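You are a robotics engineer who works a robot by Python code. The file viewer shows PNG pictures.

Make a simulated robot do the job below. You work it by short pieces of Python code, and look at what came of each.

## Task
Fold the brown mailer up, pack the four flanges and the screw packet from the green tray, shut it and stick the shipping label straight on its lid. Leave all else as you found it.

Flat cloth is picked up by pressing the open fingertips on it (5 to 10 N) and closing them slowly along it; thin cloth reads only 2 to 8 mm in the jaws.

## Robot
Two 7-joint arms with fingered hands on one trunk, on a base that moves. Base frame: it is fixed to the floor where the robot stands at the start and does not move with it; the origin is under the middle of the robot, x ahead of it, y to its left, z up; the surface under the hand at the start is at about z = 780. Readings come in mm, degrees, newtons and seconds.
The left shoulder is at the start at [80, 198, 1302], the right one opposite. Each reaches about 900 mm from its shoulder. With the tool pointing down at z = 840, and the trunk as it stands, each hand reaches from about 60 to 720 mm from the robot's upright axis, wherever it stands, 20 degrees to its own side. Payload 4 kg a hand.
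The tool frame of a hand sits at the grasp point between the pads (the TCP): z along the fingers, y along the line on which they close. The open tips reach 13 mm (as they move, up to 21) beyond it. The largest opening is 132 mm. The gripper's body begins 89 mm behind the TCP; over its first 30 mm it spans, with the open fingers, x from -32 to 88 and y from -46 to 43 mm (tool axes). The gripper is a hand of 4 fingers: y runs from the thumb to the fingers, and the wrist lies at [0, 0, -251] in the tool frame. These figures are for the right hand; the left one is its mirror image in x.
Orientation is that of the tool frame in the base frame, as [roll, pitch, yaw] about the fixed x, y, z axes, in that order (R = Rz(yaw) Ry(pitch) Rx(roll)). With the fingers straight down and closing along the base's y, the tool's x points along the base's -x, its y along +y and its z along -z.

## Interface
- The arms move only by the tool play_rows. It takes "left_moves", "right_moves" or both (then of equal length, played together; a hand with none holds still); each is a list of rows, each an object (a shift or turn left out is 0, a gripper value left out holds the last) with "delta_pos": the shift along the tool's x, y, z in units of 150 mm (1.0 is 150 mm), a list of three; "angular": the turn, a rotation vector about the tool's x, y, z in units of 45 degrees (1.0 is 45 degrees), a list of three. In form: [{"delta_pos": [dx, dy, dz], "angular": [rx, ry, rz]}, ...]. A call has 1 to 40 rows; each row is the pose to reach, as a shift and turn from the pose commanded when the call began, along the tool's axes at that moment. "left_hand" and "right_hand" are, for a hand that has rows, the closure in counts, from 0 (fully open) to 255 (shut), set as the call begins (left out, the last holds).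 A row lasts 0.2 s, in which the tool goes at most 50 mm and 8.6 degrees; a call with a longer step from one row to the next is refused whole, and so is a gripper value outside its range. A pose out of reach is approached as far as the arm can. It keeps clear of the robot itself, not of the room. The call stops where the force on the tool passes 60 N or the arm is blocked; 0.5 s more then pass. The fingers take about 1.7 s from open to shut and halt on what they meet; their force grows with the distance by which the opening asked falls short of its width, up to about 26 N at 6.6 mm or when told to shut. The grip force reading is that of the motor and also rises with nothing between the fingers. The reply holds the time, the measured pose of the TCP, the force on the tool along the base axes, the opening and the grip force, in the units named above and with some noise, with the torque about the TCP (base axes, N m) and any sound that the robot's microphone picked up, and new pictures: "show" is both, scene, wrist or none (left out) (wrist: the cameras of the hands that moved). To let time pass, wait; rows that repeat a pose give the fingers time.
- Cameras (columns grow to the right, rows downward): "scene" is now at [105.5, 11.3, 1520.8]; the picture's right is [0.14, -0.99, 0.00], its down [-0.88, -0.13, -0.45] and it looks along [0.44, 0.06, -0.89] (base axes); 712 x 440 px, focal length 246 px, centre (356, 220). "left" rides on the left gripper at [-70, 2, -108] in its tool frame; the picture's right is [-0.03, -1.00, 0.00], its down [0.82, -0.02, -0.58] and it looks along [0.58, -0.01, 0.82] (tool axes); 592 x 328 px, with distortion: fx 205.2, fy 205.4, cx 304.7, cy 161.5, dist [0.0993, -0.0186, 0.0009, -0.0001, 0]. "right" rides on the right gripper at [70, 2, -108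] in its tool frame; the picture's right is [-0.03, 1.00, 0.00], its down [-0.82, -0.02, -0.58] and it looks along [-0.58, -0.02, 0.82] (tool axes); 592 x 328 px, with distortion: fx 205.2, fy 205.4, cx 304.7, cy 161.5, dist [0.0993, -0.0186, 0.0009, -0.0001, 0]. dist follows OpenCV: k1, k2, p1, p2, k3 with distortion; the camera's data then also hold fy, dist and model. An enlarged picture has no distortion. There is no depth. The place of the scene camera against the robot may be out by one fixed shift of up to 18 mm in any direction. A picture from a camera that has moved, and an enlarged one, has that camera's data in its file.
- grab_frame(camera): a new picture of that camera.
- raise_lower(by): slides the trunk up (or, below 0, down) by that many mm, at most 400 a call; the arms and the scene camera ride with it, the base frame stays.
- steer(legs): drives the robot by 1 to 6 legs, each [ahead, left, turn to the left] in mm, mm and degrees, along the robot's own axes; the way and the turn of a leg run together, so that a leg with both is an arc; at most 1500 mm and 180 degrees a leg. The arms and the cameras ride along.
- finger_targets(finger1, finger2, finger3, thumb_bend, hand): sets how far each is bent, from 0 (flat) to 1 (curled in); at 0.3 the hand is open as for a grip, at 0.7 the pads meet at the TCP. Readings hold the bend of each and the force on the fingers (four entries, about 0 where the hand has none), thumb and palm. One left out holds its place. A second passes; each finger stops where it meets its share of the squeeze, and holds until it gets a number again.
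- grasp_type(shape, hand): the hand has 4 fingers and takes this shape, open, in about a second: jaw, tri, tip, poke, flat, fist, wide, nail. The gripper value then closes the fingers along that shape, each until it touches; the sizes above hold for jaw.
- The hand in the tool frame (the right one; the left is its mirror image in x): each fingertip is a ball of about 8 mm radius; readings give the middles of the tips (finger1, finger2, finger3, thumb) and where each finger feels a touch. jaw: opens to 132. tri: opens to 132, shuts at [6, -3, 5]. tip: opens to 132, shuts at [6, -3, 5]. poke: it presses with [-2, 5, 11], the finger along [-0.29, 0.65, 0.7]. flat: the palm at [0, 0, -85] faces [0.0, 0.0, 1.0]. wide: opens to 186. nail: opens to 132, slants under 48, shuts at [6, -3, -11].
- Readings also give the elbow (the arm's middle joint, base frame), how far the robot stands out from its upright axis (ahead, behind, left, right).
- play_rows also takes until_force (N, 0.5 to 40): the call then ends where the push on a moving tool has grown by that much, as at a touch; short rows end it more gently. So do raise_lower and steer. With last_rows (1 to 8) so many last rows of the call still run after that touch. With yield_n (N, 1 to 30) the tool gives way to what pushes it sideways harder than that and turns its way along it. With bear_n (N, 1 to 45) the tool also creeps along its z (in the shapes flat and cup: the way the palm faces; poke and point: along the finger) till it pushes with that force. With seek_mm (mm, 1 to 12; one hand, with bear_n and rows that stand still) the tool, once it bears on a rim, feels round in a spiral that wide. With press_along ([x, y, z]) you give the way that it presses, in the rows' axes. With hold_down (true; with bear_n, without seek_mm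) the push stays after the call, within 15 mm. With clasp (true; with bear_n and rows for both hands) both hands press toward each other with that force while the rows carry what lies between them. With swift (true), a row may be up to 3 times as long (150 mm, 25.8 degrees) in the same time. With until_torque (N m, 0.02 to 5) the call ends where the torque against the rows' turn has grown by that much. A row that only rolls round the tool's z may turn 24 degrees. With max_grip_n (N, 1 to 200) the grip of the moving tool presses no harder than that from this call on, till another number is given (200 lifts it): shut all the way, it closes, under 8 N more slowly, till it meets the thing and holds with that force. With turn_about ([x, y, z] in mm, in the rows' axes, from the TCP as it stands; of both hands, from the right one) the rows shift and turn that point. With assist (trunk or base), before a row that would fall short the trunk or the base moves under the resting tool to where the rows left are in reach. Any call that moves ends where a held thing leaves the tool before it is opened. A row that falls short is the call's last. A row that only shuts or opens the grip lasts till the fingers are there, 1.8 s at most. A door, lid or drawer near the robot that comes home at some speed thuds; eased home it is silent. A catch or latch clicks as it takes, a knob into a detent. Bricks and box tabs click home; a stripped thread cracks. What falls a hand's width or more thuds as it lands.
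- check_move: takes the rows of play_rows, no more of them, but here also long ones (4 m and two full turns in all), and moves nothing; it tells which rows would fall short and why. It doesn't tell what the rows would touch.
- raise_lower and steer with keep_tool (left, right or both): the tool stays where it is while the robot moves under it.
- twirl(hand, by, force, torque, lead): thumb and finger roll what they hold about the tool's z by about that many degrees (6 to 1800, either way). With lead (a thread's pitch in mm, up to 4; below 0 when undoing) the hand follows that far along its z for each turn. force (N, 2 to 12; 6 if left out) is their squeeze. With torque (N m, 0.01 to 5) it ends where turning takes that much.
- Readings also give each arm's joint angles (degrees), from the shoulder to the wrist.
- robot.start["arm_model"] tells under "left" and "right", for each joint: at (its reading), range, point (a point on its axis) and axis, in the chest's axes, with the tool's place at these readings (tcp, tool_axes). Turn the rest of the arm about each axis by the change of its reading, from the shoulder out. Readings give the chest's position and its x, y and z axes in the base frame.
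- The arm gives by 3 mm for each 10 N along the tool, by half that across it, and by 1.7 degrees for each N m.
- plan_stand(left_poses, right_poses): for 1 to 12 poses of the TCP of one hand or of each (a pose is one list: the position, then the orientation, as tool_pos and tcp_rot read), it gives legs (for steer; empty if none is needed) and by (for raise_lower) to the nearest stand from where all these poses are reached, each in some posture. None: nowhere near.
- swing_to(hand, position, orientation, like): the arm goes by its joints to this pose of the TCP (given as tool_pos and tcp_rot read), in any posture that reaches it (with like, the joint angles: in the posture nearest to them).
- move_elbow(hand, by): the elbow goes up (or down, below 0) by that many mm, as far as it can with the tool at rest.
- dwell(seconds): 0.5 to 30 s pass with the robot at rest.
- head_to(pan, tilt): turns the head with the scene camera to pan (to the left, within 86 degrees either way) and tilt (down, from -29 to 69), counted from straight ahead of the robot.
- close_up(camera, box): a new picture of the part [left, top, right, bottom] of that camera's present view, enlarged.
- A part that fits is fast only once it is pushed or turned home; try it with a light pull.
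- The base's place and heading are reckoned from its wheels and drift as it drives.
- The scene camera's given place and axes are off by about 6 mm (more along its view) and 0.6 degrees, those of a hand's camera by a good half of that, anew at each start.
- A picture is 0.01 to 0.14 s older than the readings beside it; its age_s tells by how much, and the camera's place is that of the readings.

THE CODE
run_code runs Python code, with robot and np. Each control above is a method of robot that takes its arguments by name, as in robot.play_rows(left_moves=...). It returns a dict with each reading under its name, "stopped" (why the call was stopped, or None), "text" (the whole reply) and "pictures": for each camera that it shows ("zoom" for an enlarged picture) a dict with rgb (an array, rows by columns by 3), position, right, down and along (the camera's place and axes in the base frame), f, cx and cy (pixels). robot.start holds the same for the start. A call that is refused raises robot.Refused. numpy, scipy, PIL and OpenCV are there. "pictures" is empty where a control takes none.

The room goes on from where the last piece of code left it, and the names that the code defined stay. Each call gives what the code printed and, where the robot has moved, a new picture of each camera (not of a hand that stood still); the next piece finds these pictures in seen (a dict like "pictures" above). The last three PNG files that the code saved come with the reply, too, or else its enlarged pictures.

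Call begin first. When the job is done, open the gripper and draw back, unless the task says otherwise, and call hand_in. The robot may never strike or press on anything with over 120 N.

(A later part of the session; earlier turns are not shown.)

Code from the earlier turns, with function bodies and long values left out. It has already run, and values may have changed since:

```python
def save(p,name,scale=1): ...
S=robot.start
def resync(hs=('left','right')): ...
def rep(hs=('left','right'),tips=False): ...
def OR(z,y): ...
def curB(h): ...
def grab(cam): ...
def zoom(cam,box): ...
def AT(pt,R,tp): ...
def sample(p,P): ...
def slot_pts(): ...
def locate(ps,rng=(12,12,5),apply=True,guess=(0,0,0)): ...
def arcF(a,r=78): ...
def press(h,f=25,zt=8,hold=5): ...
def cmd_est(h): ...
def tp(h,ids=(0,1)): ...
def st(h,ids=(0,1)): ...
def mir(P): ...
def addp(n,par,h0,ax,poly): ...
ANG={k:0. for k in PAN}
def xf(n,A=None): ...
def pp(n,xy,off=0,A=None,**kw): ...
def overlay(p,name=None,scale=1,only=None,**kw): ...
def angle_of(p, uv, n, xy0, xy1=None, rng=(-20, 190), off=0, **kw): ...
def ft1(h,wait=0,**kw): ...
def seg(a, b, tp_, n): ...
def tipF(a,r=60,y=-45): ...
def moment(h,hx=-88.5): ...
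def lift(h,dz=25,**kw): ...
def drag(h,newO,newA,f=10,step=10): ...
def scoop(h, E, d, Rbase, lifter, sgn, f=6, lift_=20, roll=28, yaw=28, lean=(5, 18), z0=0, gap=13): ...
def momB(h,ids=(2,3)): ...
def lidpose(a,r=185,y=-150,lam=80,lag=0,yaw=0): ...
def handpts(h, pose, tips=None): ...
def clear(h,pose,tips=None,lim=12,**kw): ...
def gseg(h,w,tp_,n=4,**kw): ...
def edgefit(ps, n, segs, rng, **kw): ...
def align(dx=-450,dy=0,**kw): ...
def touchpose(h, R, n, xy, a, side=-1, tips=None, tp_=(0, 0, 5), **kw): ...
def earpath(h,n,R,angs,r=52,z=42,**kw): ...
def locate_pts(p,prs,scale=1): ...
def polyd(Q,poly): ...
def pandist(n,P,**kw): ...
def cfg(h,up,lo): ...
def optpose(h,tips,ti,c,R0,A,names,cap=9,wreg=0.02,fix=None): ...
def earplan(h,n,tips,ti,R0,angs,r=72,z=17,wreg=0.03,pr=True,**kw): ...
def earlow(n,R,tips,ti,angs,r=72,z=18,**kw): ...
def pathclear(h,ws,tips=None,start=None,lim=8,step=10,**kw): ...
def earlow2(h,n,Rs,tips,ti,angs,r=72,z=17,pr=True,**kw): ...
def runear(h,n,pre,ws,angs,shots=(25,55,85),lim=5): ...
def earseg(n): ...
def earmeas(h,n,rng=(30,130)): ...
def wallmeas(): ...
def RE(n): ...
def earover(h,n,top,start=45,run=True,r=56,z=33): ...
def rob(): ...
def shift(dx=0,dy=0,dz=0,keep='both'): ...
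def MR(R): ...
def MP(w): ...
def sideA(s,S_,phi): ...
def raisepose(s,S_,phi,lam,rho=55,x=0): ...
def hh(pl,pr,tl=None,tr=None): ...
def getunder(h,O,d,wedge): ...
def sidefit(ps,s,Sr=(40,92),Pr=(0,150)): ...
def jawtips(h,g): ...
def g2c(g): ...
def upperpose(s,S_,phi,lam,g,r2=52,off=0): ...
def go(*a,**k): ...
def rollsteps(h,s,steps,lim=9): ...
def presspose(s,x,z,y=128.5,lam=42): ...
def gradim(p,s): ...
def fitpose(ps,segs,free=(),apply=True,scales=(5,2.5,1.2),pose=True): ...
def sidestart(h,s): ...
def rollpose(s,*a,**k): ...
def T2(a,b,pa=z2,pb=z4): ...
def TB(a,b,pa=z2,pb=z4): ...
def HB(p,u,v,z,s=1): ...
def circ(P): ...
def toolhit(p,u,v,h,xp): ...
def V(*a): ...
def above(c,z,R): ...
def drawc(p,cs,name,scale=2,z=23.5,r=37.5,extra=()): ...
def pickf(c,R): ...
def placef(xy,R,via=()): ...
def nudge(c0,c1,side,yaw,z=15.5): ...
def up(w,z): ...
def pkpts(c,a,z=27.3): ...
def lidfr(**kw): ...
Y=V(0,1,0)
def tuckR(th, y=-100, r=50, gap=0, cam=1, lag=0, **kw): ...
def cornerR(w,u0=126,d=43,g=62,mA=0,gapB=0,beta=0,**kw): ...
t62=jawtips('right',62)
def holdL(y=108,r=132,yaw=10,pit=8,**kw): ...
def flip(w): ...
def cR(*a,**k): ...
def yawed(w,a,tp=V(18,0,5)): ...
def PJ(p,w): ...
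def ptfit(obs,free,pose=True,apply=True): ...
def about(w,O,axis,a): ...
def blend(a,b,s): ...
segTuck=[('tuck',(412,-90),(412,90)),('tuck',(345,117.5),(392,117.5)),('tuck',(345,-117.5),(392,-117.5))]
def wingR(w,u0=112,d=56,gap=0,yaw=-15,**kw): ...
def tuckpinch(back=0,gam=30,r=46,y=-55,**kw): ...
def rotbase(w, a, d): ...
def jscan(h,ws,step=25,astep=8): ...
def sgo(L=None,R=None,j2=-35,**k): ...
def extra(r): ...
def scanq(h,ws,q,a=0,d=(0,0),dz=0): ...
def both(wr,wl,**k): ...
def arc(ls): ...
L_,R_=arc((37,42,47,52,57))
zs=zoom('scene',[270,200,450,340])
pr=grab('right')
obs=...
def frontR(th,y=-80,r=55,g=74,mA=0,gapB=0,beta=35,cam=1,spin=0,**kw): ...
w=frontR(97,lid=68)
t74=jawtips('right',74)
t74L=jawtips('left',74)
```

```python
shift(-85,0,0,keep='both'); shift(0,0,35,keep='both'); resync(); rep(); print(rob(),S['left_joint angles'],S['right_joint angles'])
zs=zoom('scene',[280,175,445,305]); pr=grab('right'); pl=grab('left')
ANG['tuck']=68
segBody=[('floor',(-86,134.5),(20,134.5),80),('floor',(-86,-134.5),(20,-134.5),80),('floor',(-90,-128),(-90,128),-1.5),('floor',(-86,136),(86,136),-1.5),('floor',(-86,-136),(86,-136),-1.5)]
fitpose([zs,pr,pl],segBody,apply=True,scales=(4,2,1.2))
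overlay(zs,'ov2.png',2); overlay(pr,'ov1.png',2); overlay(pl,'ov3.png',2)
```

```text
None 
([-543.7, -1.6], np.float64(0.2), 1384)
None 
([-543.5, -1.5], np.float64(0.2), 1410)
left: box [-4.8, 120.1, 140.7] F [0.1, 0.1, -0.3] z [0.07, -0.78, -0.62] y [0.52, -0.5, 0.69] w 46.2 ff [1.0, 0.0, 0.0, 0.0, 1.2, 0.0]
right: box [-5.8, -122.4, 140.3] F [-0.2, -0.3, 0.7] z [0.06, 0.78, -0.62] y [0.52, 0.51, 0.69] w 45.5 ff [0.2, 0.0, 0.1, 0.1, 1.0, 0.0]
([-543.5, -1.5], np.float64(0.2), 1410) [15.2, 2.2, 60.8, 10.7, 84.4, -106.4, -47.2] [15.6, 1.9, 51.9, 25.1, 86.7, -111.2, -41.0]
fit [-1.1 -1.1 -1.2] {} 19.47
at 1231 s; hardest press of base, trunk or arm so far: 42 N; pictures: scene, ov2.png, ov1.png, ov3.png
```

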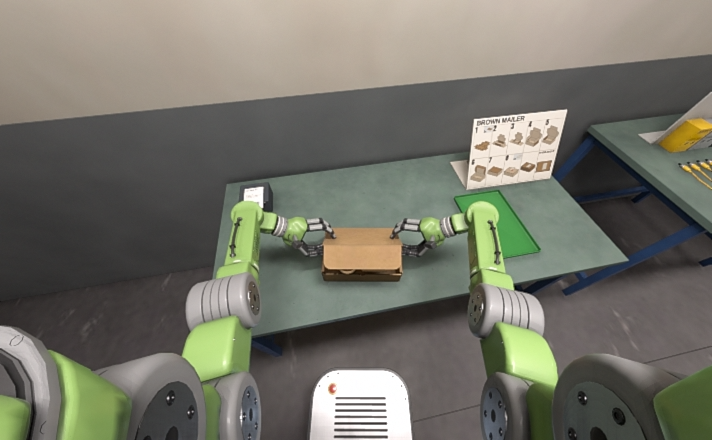

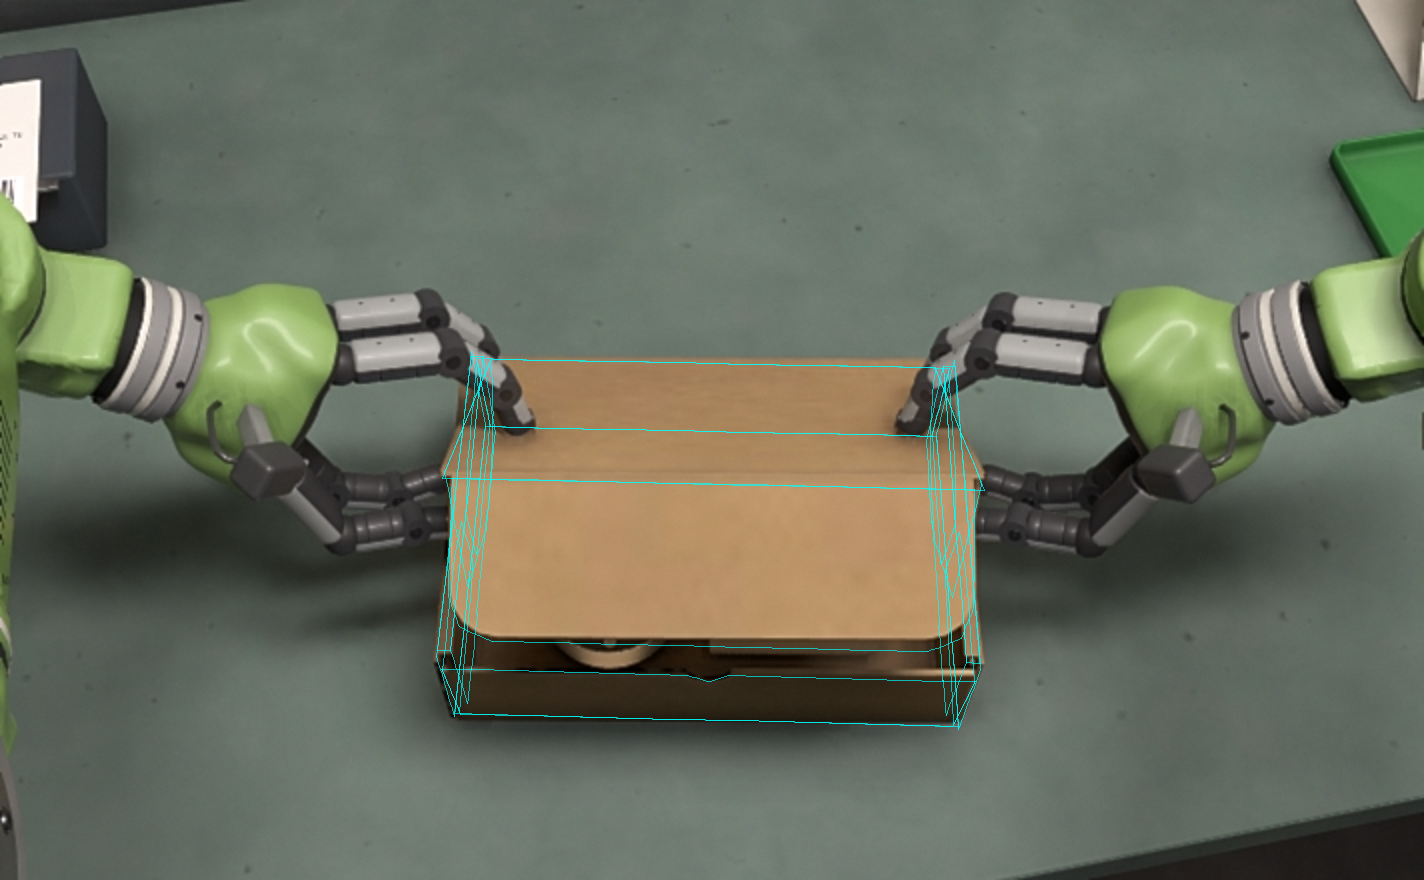

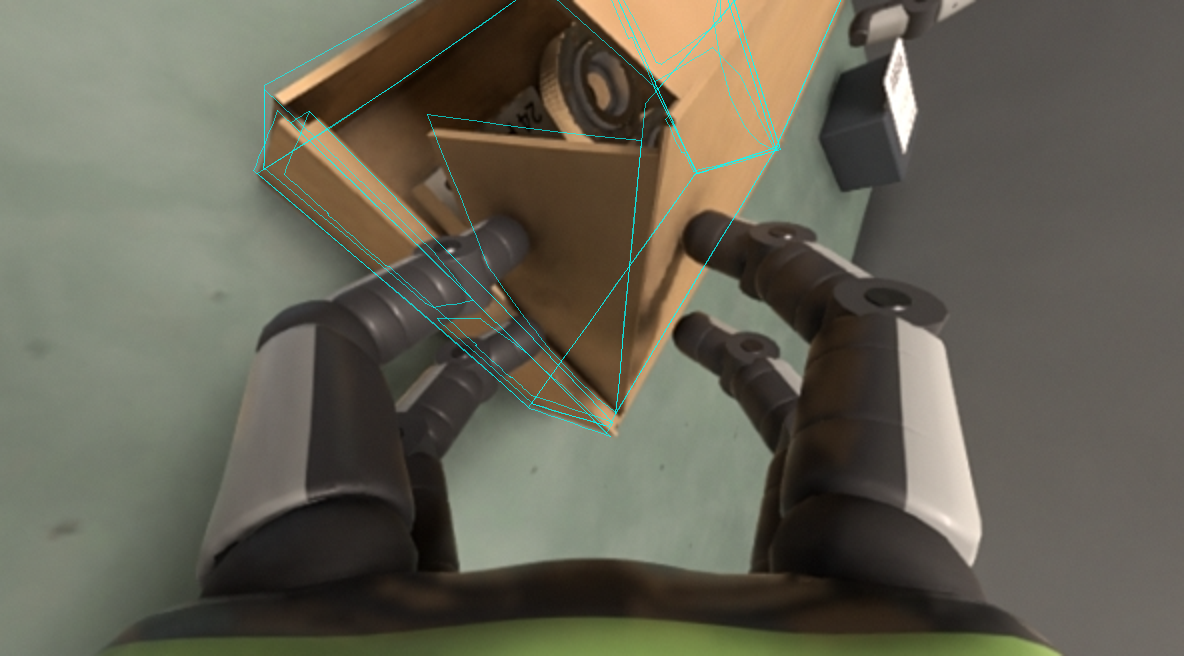

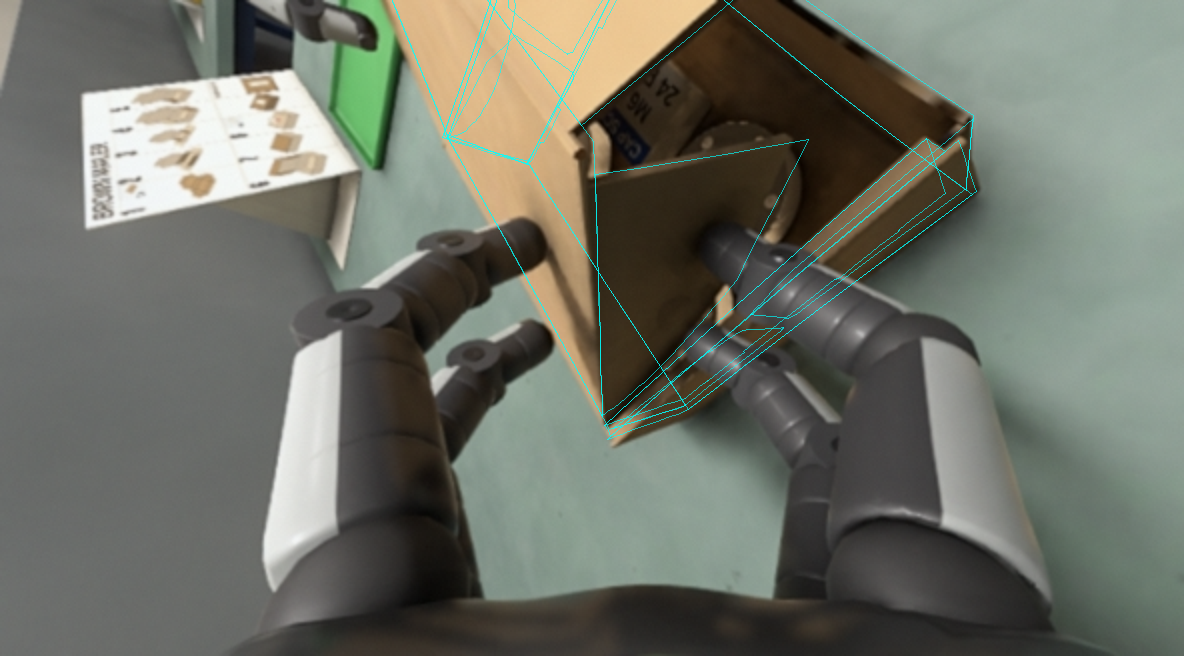

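```python
obs=[(zs,2,(441,474),'lid',(340,122),-1.5),(zs,2,(984,477),'lid',(340,-122),-1.5),(zs,2,(494,637),'tuck',(412,97),-1.5),(zs,2,(930,639),'tuck',(412,-97),-1.5),
     (zs,2,(452,717),'floor',(-90,133),-1.5),(zs,2,(962,720),'floor',(-90,-133),-1.5),(zs,2,(435,660),'floor',(-87,136),80),(zs,2,(982,661),'floor',(-87,-136),80),
     (pr,2,(430,133),'wR',(309.5,-190.5),0),(pr,2,(645,154),'wR',(333,-122),0),(pr,2,(624,413),'lid',(169,-122),0),(pr,2,(276,99),'F',(-166.5,-131),-1),(pr,2,(672,102),'tuck',(340,-117.5),0),
     (pl,2,(806,140),'wL',(309.5,190.5),0),(pl,2,(597,176),'wL',(333,122),0),(pl,2,(970,121),'F',(-166.5,131),-1),(pl,2,(575,130),'tuck',(340,117.5),0),(pl,2,(607,424),'lid',(169,122),0)]
ptfit(obs,['B','lid','tuck','wR','wL','F']); resync()
fitpose([pr,pl],segTuck[1:],free=('tuck',),pose=False,apply=True)
overlay(zs,'ov2.png',2); overlay(pr,'ov1.png',2); print('psi',180-ANG['B']-ANG['lid'],rob())
```

```text
ptfit [0.2 1.2 0.9] {'B': 91.1, 'lid': 50.1, 'tuck': 72.9, 'wR': 92.2, 'wL': 95.3, 'F': 87.0} res [-0.2 -0.2 -0.8  0.5  0.1  0.3 -1.8  1.3  1.3  1.8 -2.4  3.  -2.3 -3.7  2.1 -1.4  0.   0.   1.9  0.8 -1.4 -0.4  0.7  1.7 -0.4  1.4  0.  -0.1 -0.7  0.4  1.1
 -1.1  0.9 -0.3 -1.7 -2.5]
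fit [0. 0. 0.] {'tuck': np.float64(87.3)} 6.04
psi 38.733697433047794 ([-542.6, -4.7], np.float64(0.5), 1410)
at 1231 s; hardest press of base, trunk or arm so far: 42 N; pictures: ov2.png, ov1.png
```

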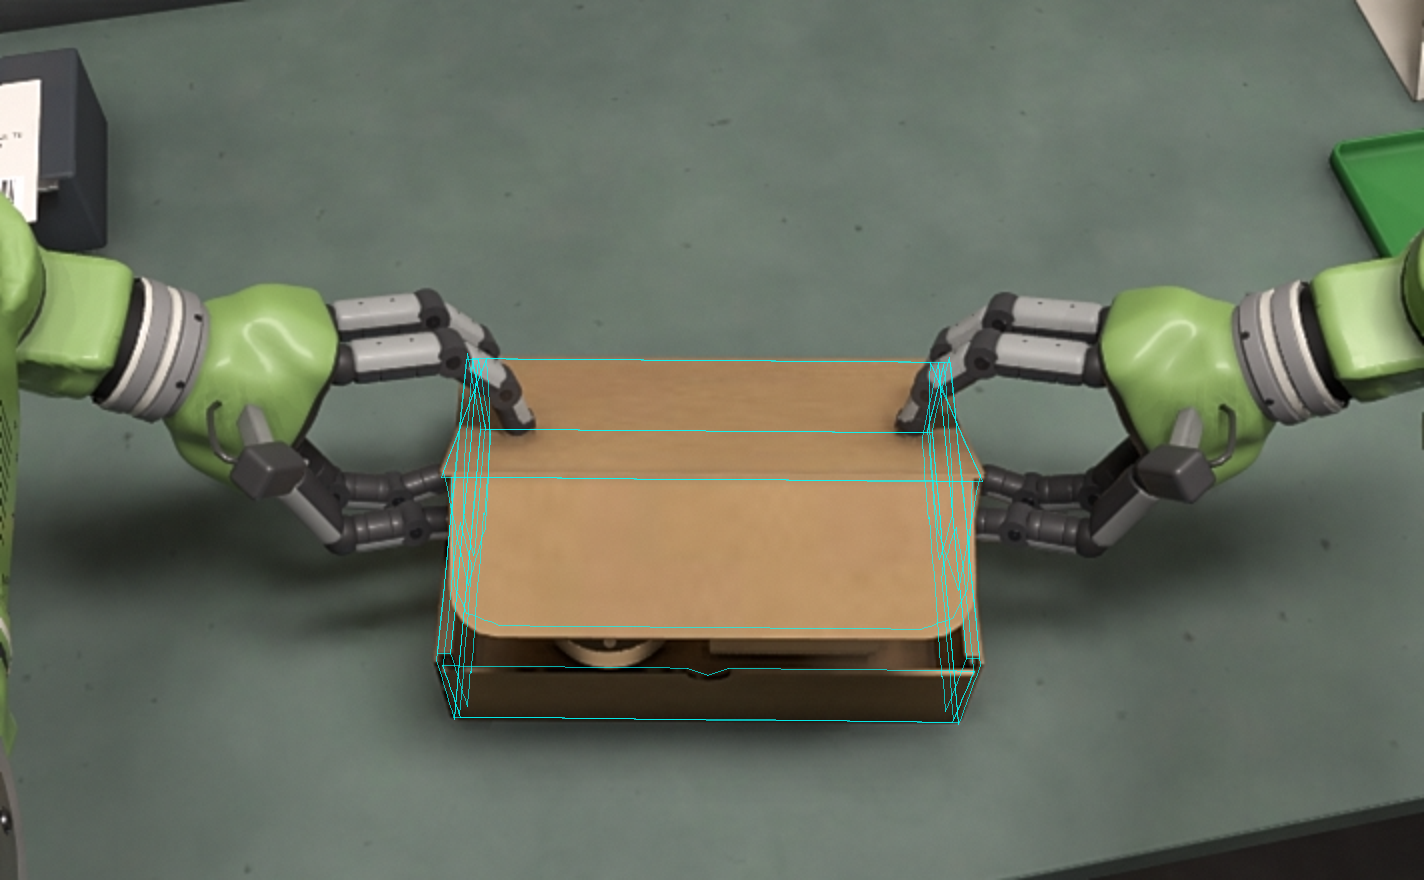

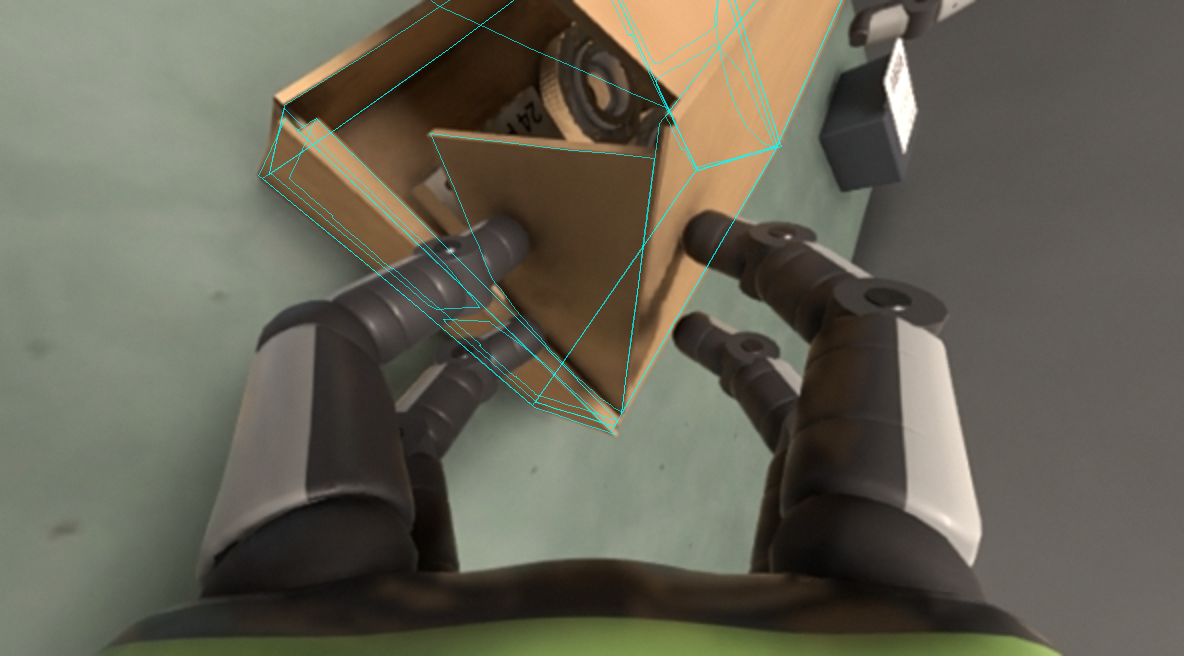

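```python
ANG.update(tuck=66,F=85.5); resync()
p,R=curB('right')
tgt=frontR(60,gapB=7,mA=5,beta=28)
ws=[(p+V(3,-22,8),R),(p+V(-10,-55,18),R),(tgt[0]+V(0,-85,6),tgt[1]),(tgt[0]+V(0,-40,2),tgt[1]),tgt]
print(tgt[0]); pathclear('right',ws[1:],t74,start=ws[0],lim=15); print(jscan('right',ws+[frontR(104,beta=28),frontR(104,beta=28,lid=66)]))
sgo(R=ws[:2],step=10); resync()
sgo(R=ws[2:4],rh=g2c(74),step=15,quiet=True); resync()
r=sgo(R=ws[4:],step=8,until_force=3); rep(('left',))
pr=grab('right'); overlay(pr,'ov1.png',2)
```

```text
[-71.3 -76.  207.1]
  clearance: {'lid': (5, 3, 12), 'wR': (6, 2, 12), 'tuck': (7, 3, 12)}
(array([  14.9,  -27.4,   51.3,    6.5,   86.7, -126.8,  -41. ]), array([ 26.4,   4.4,  87.4,  25.1, 102.1, -96. ,  12.5]), np.float64(6.639880522029742e-05))
right: box [-13.6, -176.8, 158.1] F [-0.0, -0.2, 0.2] z [0.06, 0.78, -0.62] y [0.51, 0.51, 0.69] w 45.1 ff [0.0, 0.0, 0.0, 0.1, 0.0, 0.0]
right: box [-73.8, -75.9, 205.7] F [0.8, 0.2, -0.6] z [0.07, 0.88, -0.46] y [0.99, -0.0, 0.14] w 57.1 ff [0.0, 0.0, 0.0, 0.0, 0.0, 0.0]
left: box [-5.6, 119.9, 140.4] F [0.9, 0.8, 0.3] z [0.07, -0.78, -0.62] y [0.52, -0.5, 0.69] w 45.7 ff [1.1, 0.0, 0.0, 0.0, 1.2, 0.1]
at 1237 s; hardest press of base, trunk or arm so far: 42 N; pictures: scene, right, ov1.png
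```

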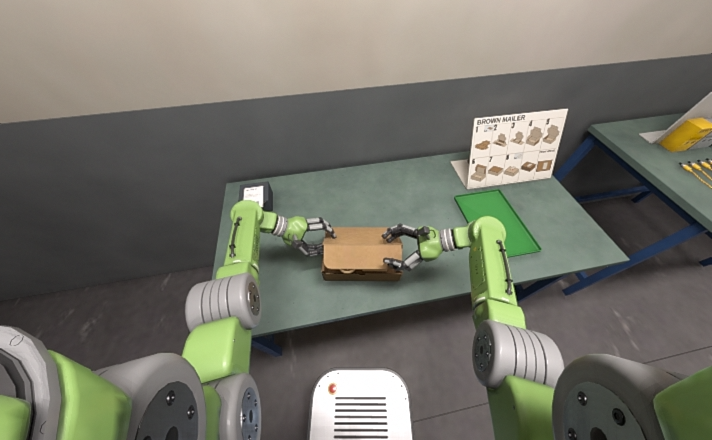

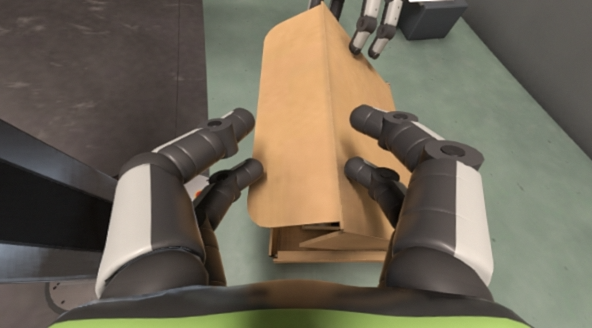

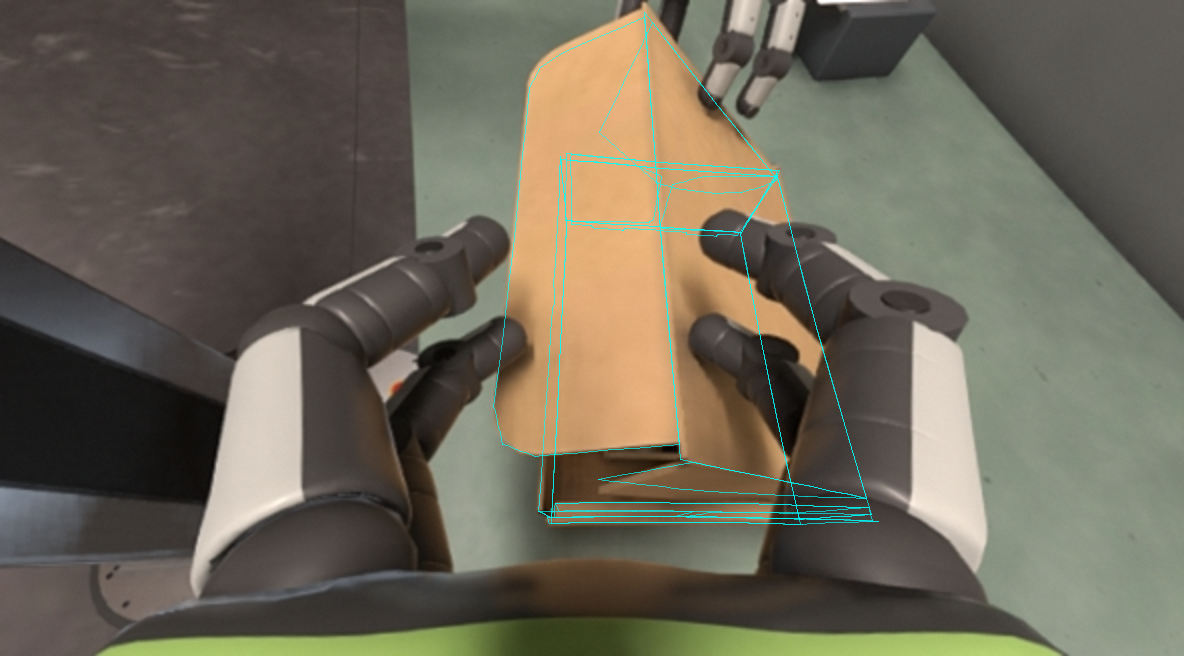

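```python
resync()
l0=ANG['lid']+1
sgo(R=[frontR(68,beta=28,lid=l0)],step=4,hold=1); rep(('left',))
p,R=curB('left')
tgt=MP(frontR(62,gapB=7,mA=5,beta=28,lid=l0))
ws=[(p+V(3,22,8),R),(p+V(-10,55,18),R),(tgt[0]+V(0,85,6),tgt[1]),(tgt[0]+V(0,40,2),tgt[1]),tgt]
print(jscan('left',ws+[MP(frontR(104,beta=28)),MP(frontR(104,beta=28,lid=66))]),hh(tgt,curB('right'),t74L,t74))
sgo(L=ws[:2],step=10); resync()
sgo(L=ws[2:4],lh=g2c(74),step=15,quiet=True); resync()
r=sgo(L=ws[4:],step=8,until_force=3); rep(('right',))
pl=grab('left'); overlay(pl,'ov1.png',2,lid=l0,tuck=68)
```

```text
right: box [-69.3, -76.4, 191.5] F [-0.9, 0.4, 0.9] z [0.1, 0.88, -0.46] y [0.97, 0.0, 0.23] w 57.2 ff [0.1, 0.6, 0.9, 0.1, 0.1, 0.0]
left: box [-6.0, 119.8, 140.2] F [-0.3, 0.9, -0.6] z [0.07, -0.78, -0.62] y [0.52, -0.5, 0.69] w 45.9 ff [0.6, 0.0, 0.0, 0.0, 1.6, 0.0]
(array([  15.1,  -26.7,   60.9,    4. ,   84.5, -126.4,  -46.7]), array([ 26.8,   4.5,  89.5,  20.6, 101.9, -97.5,   8.6]), np.float64(6.587424965603489e-05)) 110
left: box [-14.8, 173.4, 158.9] F [-0.7, -0.8, 0.7] z [0.07, -0.78, -0.62] y [0.52, -0.5, 0.69] w 45.1 ff [0.0, 0.1, 0.0, 0.0, 0.1, 0.0]
left: box [-73.4, 76.1, 204.9] F [-0.8, 0.1, 0.3] z [0.09, -0.88, -0.46] y [0.98, 0.0, 0.19] w 56.7 ff [0.0, 0.1, 0.0, 0.0, 0.0, 0.0]
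right: box [-69.1, -76.5, 191.5] F [0.7, -0.3, 0.6] z [0.1, 0.88, -0.46] y [0.97, 0.0, 0.23] w 57.2 ff [0.0, 0.6, 0.2, 0.1, 0.0, 0.0]
at 1247 s; hardest press of base, trunk or arm so far: 42 N; pictures: scene, right, left, ov1.png
```

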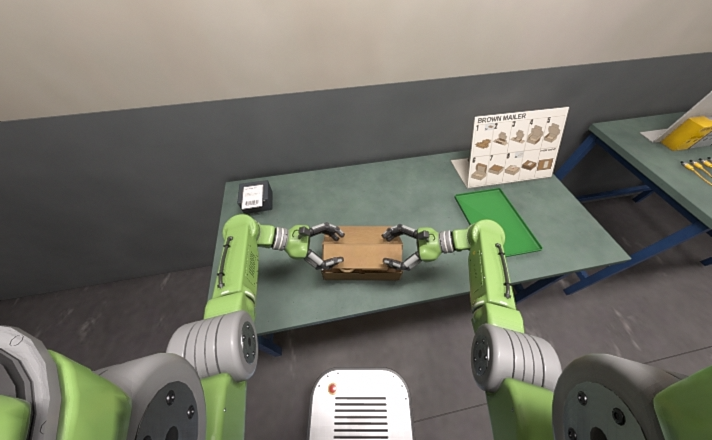

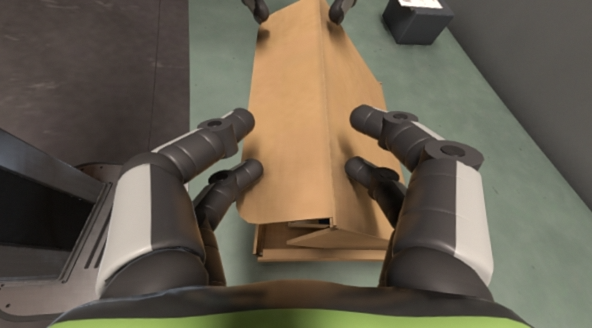

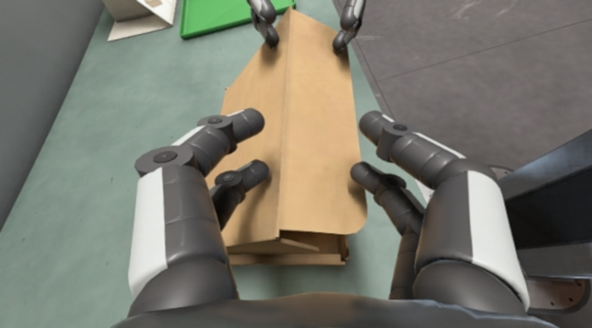

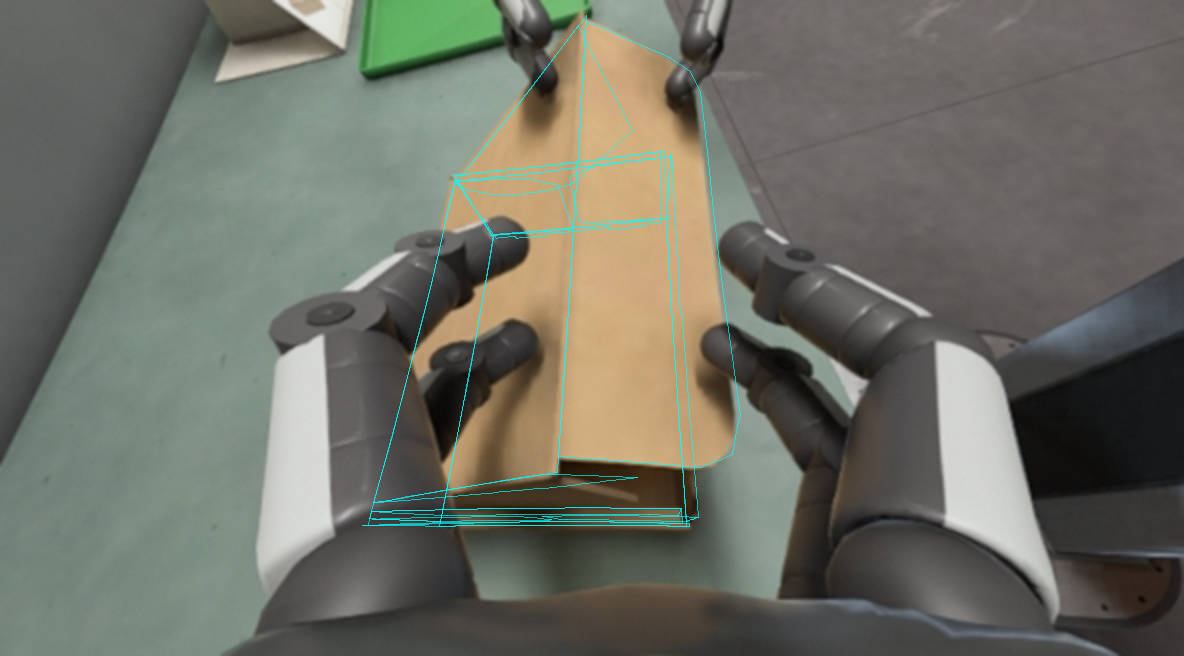

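```python
resync()
def fr2(seq,**k):
    R_=[frontR(th,beta=28,lid=l,**k) for th,l in seq]; return [MP(w) for w in R_],R_
print(pp('tuck',(412,0),-1.5,lid=61,tuck=103).round(1),pp('tuck',(412,0),-1.5,lid=67,tuck=103).round(1),pp('F',(-166.5,50),1.5).round(1))
L_,R_=fr2([(70,52),(78,54),(86,56),(94,58),(103,61)])
sgo(L=L_,R=R_,step=6,hold=1)
pr=grab('right'); pl=grab('left'); zs=zoom('scene',[290,195,435,300])
overlay(pr,'ov1.png',2,lid=61,tuck=103); overlay(zs,'ov2.png',2,lid=61,tuck=103)
```

```text
[-85.9   0.   91.6] [-86.2   0.   73.5] [-93.1  50.   79.4]
left: box [-70.1, 75.3, 145.3] F [-1.3, -0.2, 1.1] z [0.26, -0.88, -0.39] y [0.83, 0.0, 0.56] w 56.8 ff [0.0, 0.0, 1.7, 0.0, 0.0, 0.0]
right: box [-69.2, -77.7, 148.1] F [-1.4, -0.1, 0.7] z [0.27, 0.88, -0.39] y [0.83, -0.0, 0.56] w 57.2 ff [0.0, 0.0, 1.7, 0.0, 0.0, 0.1]
at 1250 s; hardest press of base, trunk or arm so far: 42 N; pictures: scene, right, left, ov1.png, ov2.png
```

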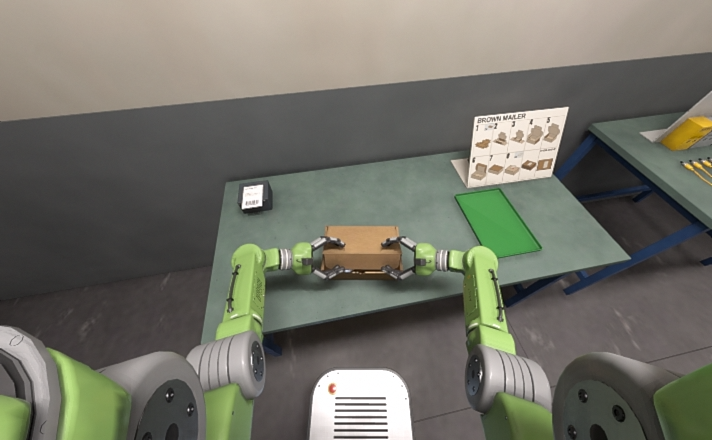

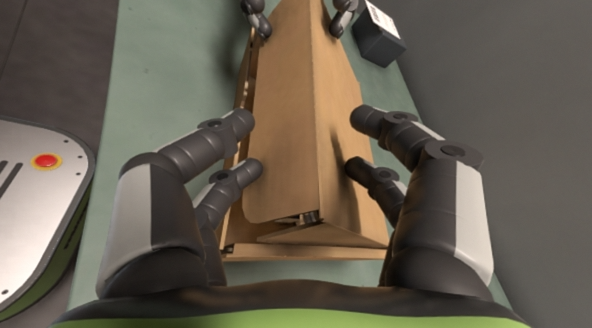

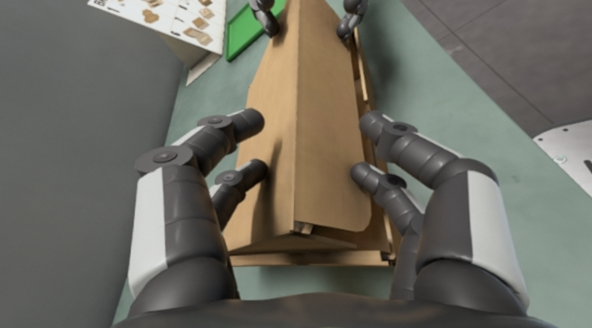

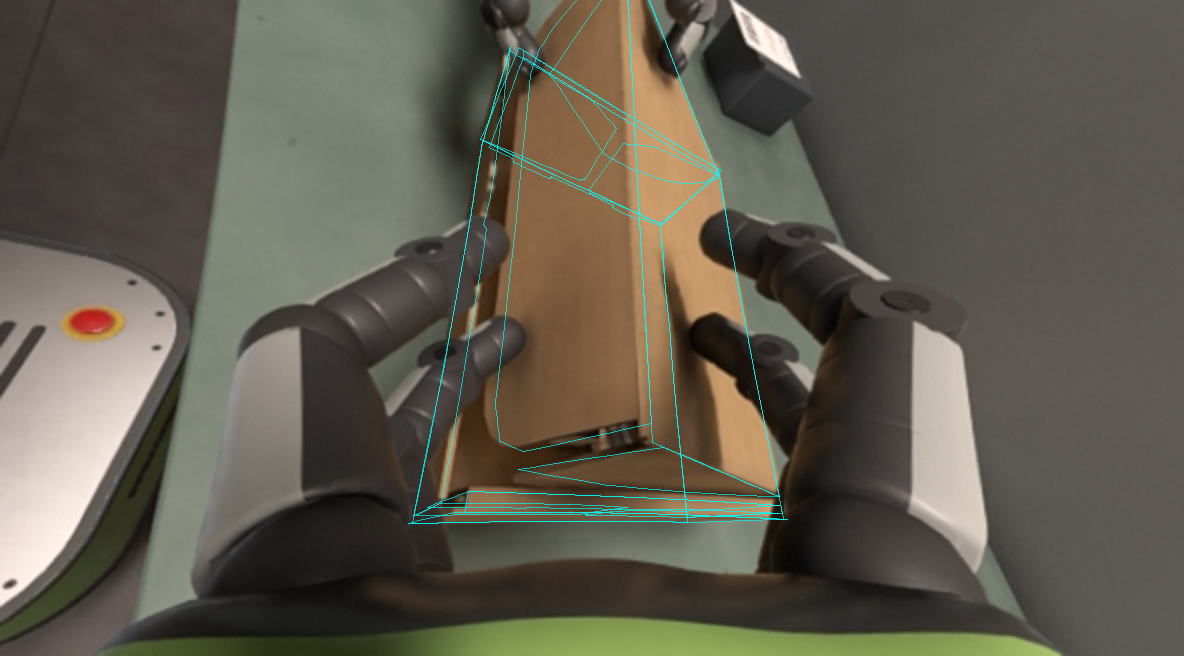

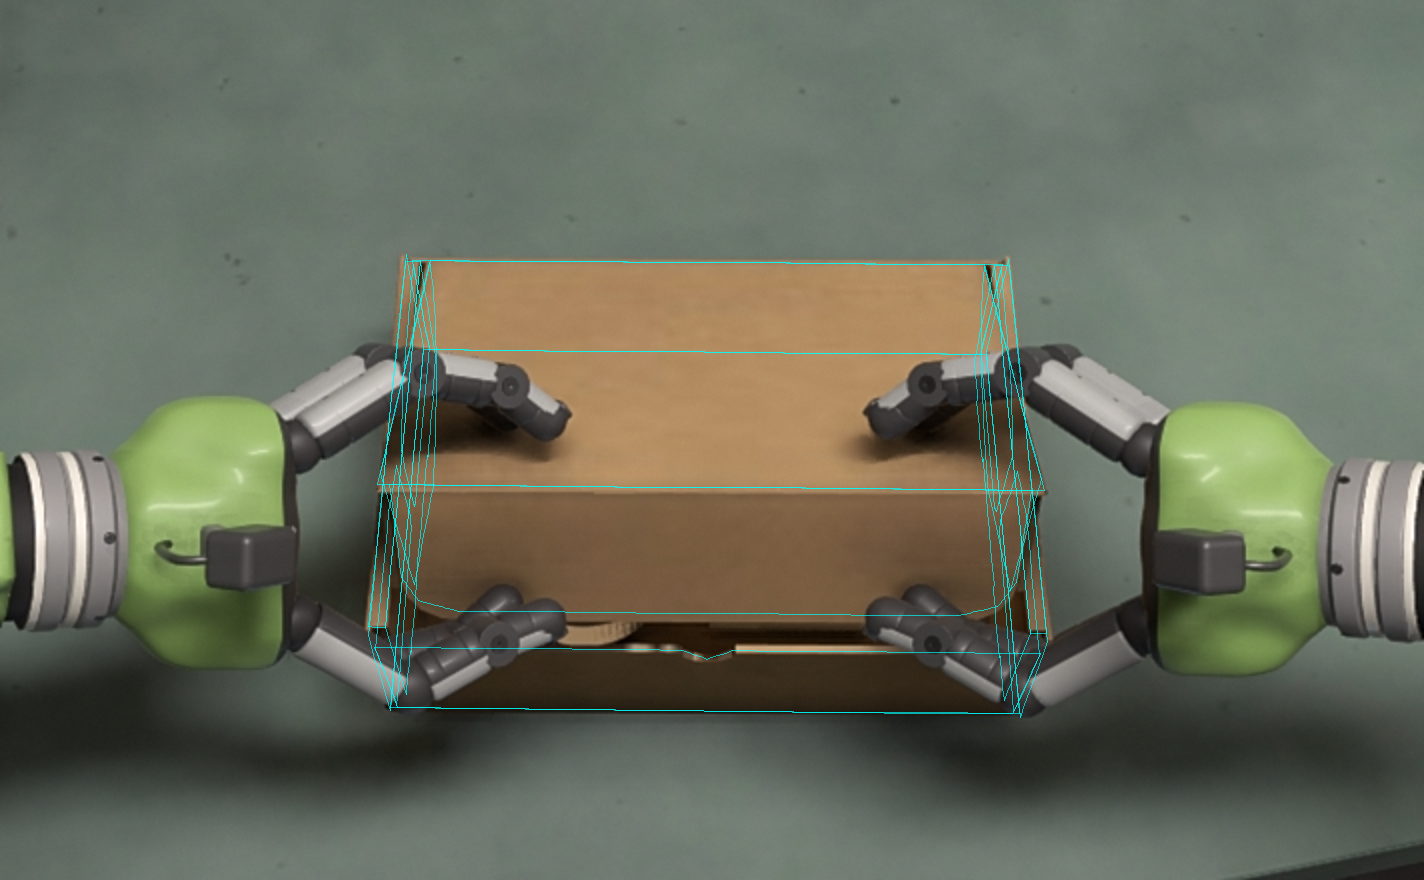

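```python
resync()
L_,R_=fr2([(106,62),(106,64.5),(106,66.5)],r=54)
print(clear('right',R_[-1],t74,lim=10,lid=67,tuck=106))
r=sgo(L=L_,R=R_,step=3,until_force=6)
pr=grab('right'); zs=zoom('scene',[290,195,435,300]); zr=zoom('right',[190,130,340,270])
save(zr,'zr.png',2); overlay(zs,'ov2.png',2,lid=66.5,tuck=106)
```

```text
{'F': (3, 26), 'lid': (1, 12), 'tuck': (0, 24)}
  (resync right 3.6 0.3 )
left: box [-70.5, 77.1, 129.7] F [-2.6, -1.2, 1.2] z [0.29, -0.88, -0.37] y [0.79, 0.0, 0.62] w 56.8 ff [0.0, 0.1, 2.3, 0.1, 0.0, 0.0]
right: box [-69.3, -73.3, 128.4] F [-0.7, 0.5, -0.1] z [0.29, 0.88, -0.37] y [0.79, -0.0, 0.62] w 57.5 ff [0.0, 0.7, 0.8, 0.0, 0.0, 0.0]
at 1252 s; hardest press of base, trunk or arm so far: 42 N; pictures: scene, right, left, zr.png, ov2.png
```

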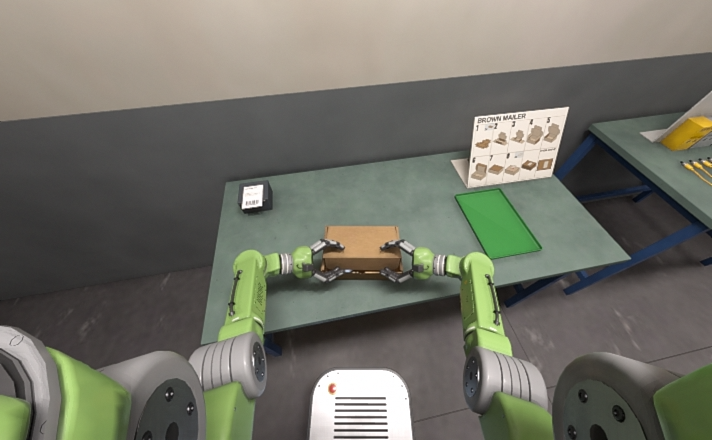

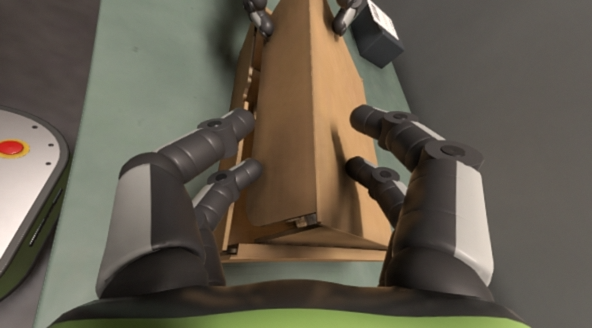

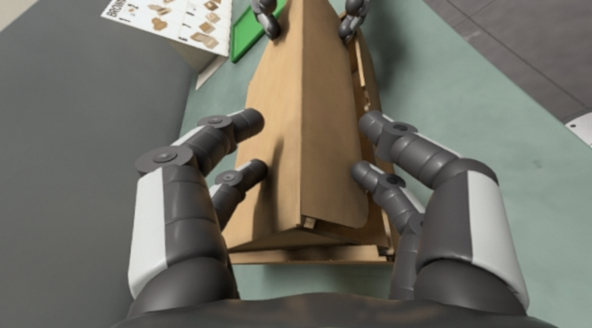

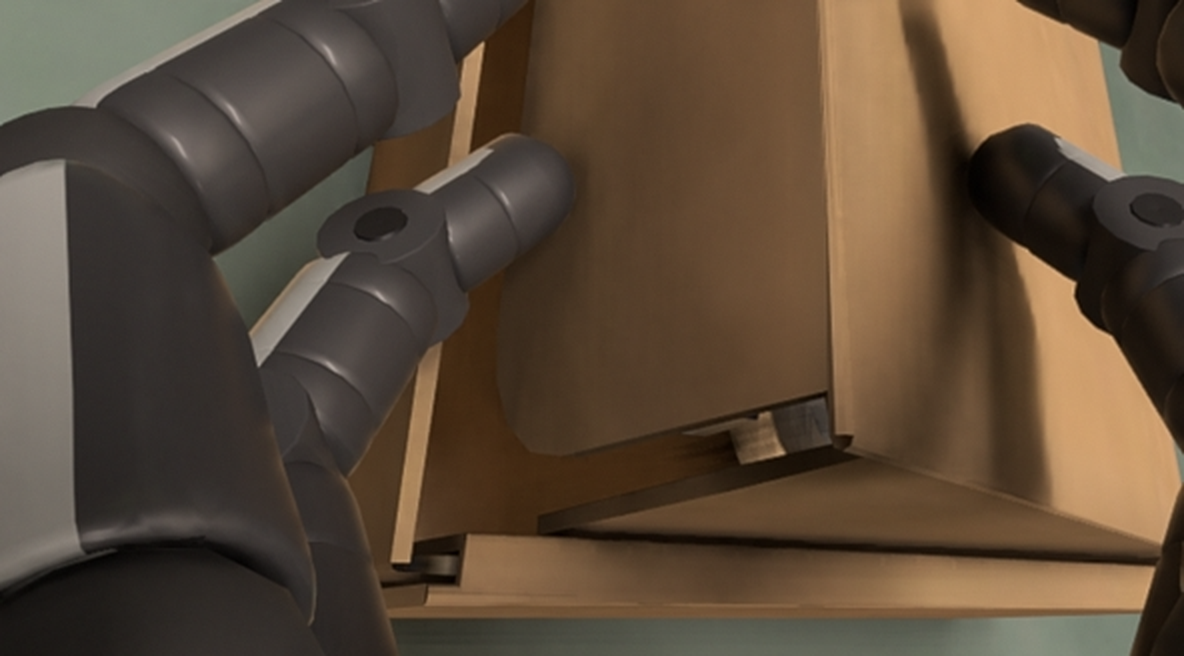

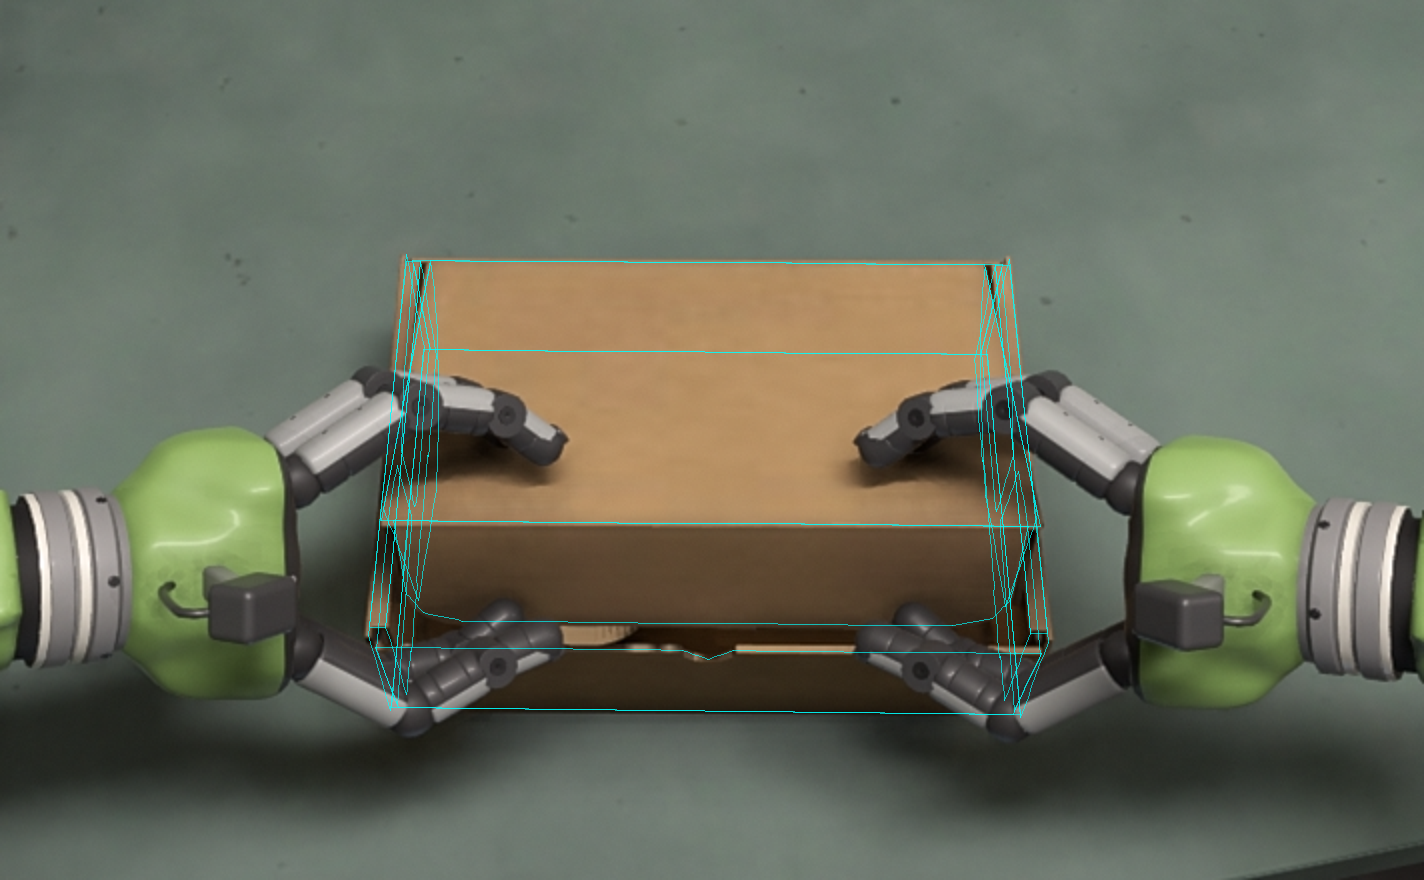

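```python
resync()
R_=[frontR(103,beta=28,lid=68.5,r=48),frontR(98,beta=28,lid=70.5,r=43),frontR(96,beta=28,lid=72,r=43,spin=8),frontR(96,beta=28,lid=73,r=46,spin=20)]
for w,l in zip(R_,(68.5,70.5,72,73)): print(clear('right',w,t74,lim=10,lid=l,tuck=97))
r=sgo(L=[MP(w) for w in R_],R=R_,step=3,astep=4,until_force=7)
zs=zoom('scene',[290,195,435,300]); zr=zoom('right',[150,110,400,280])
save(zr,'zr.png',2); overlay(zs,'ov2.png',2,lid=73,tuck=96)
```

```text
{'F': (4, 25), 'lid': (0, 12), 'tuck': (-5, 24)}
{'F': (5, 24), 'lid': (0, 12), 'tuck': (-1, 24)}
{'lid': (0, 12), 'tuck': (6, 24)}
{'lid': (0, 12)}
left: box [-74.7, 75.8, 134.8] F [0.7, -0.3, 0.3] z [0.12, -0.88, -0.45] y [0.97, 0.0, 0.24] w 56.8 ff [0.0, 1.4, 0.0, 0.0, 0.0, 0.0]
right: box [-76.7, -77.2, 135.5] F [1.3, -0.6, 1.0] z [0.11, 0.88, -0.45] y [0.97, -0.0, 0.24] w 57.4 ff [0.0, 1.7, 0.0, 0.0, 0.1, 0.0]
at 1254 s; hardest press of base, trunk or arm so far: 42 N; pictures: scene, right, left, zr.png, ov2.png
```

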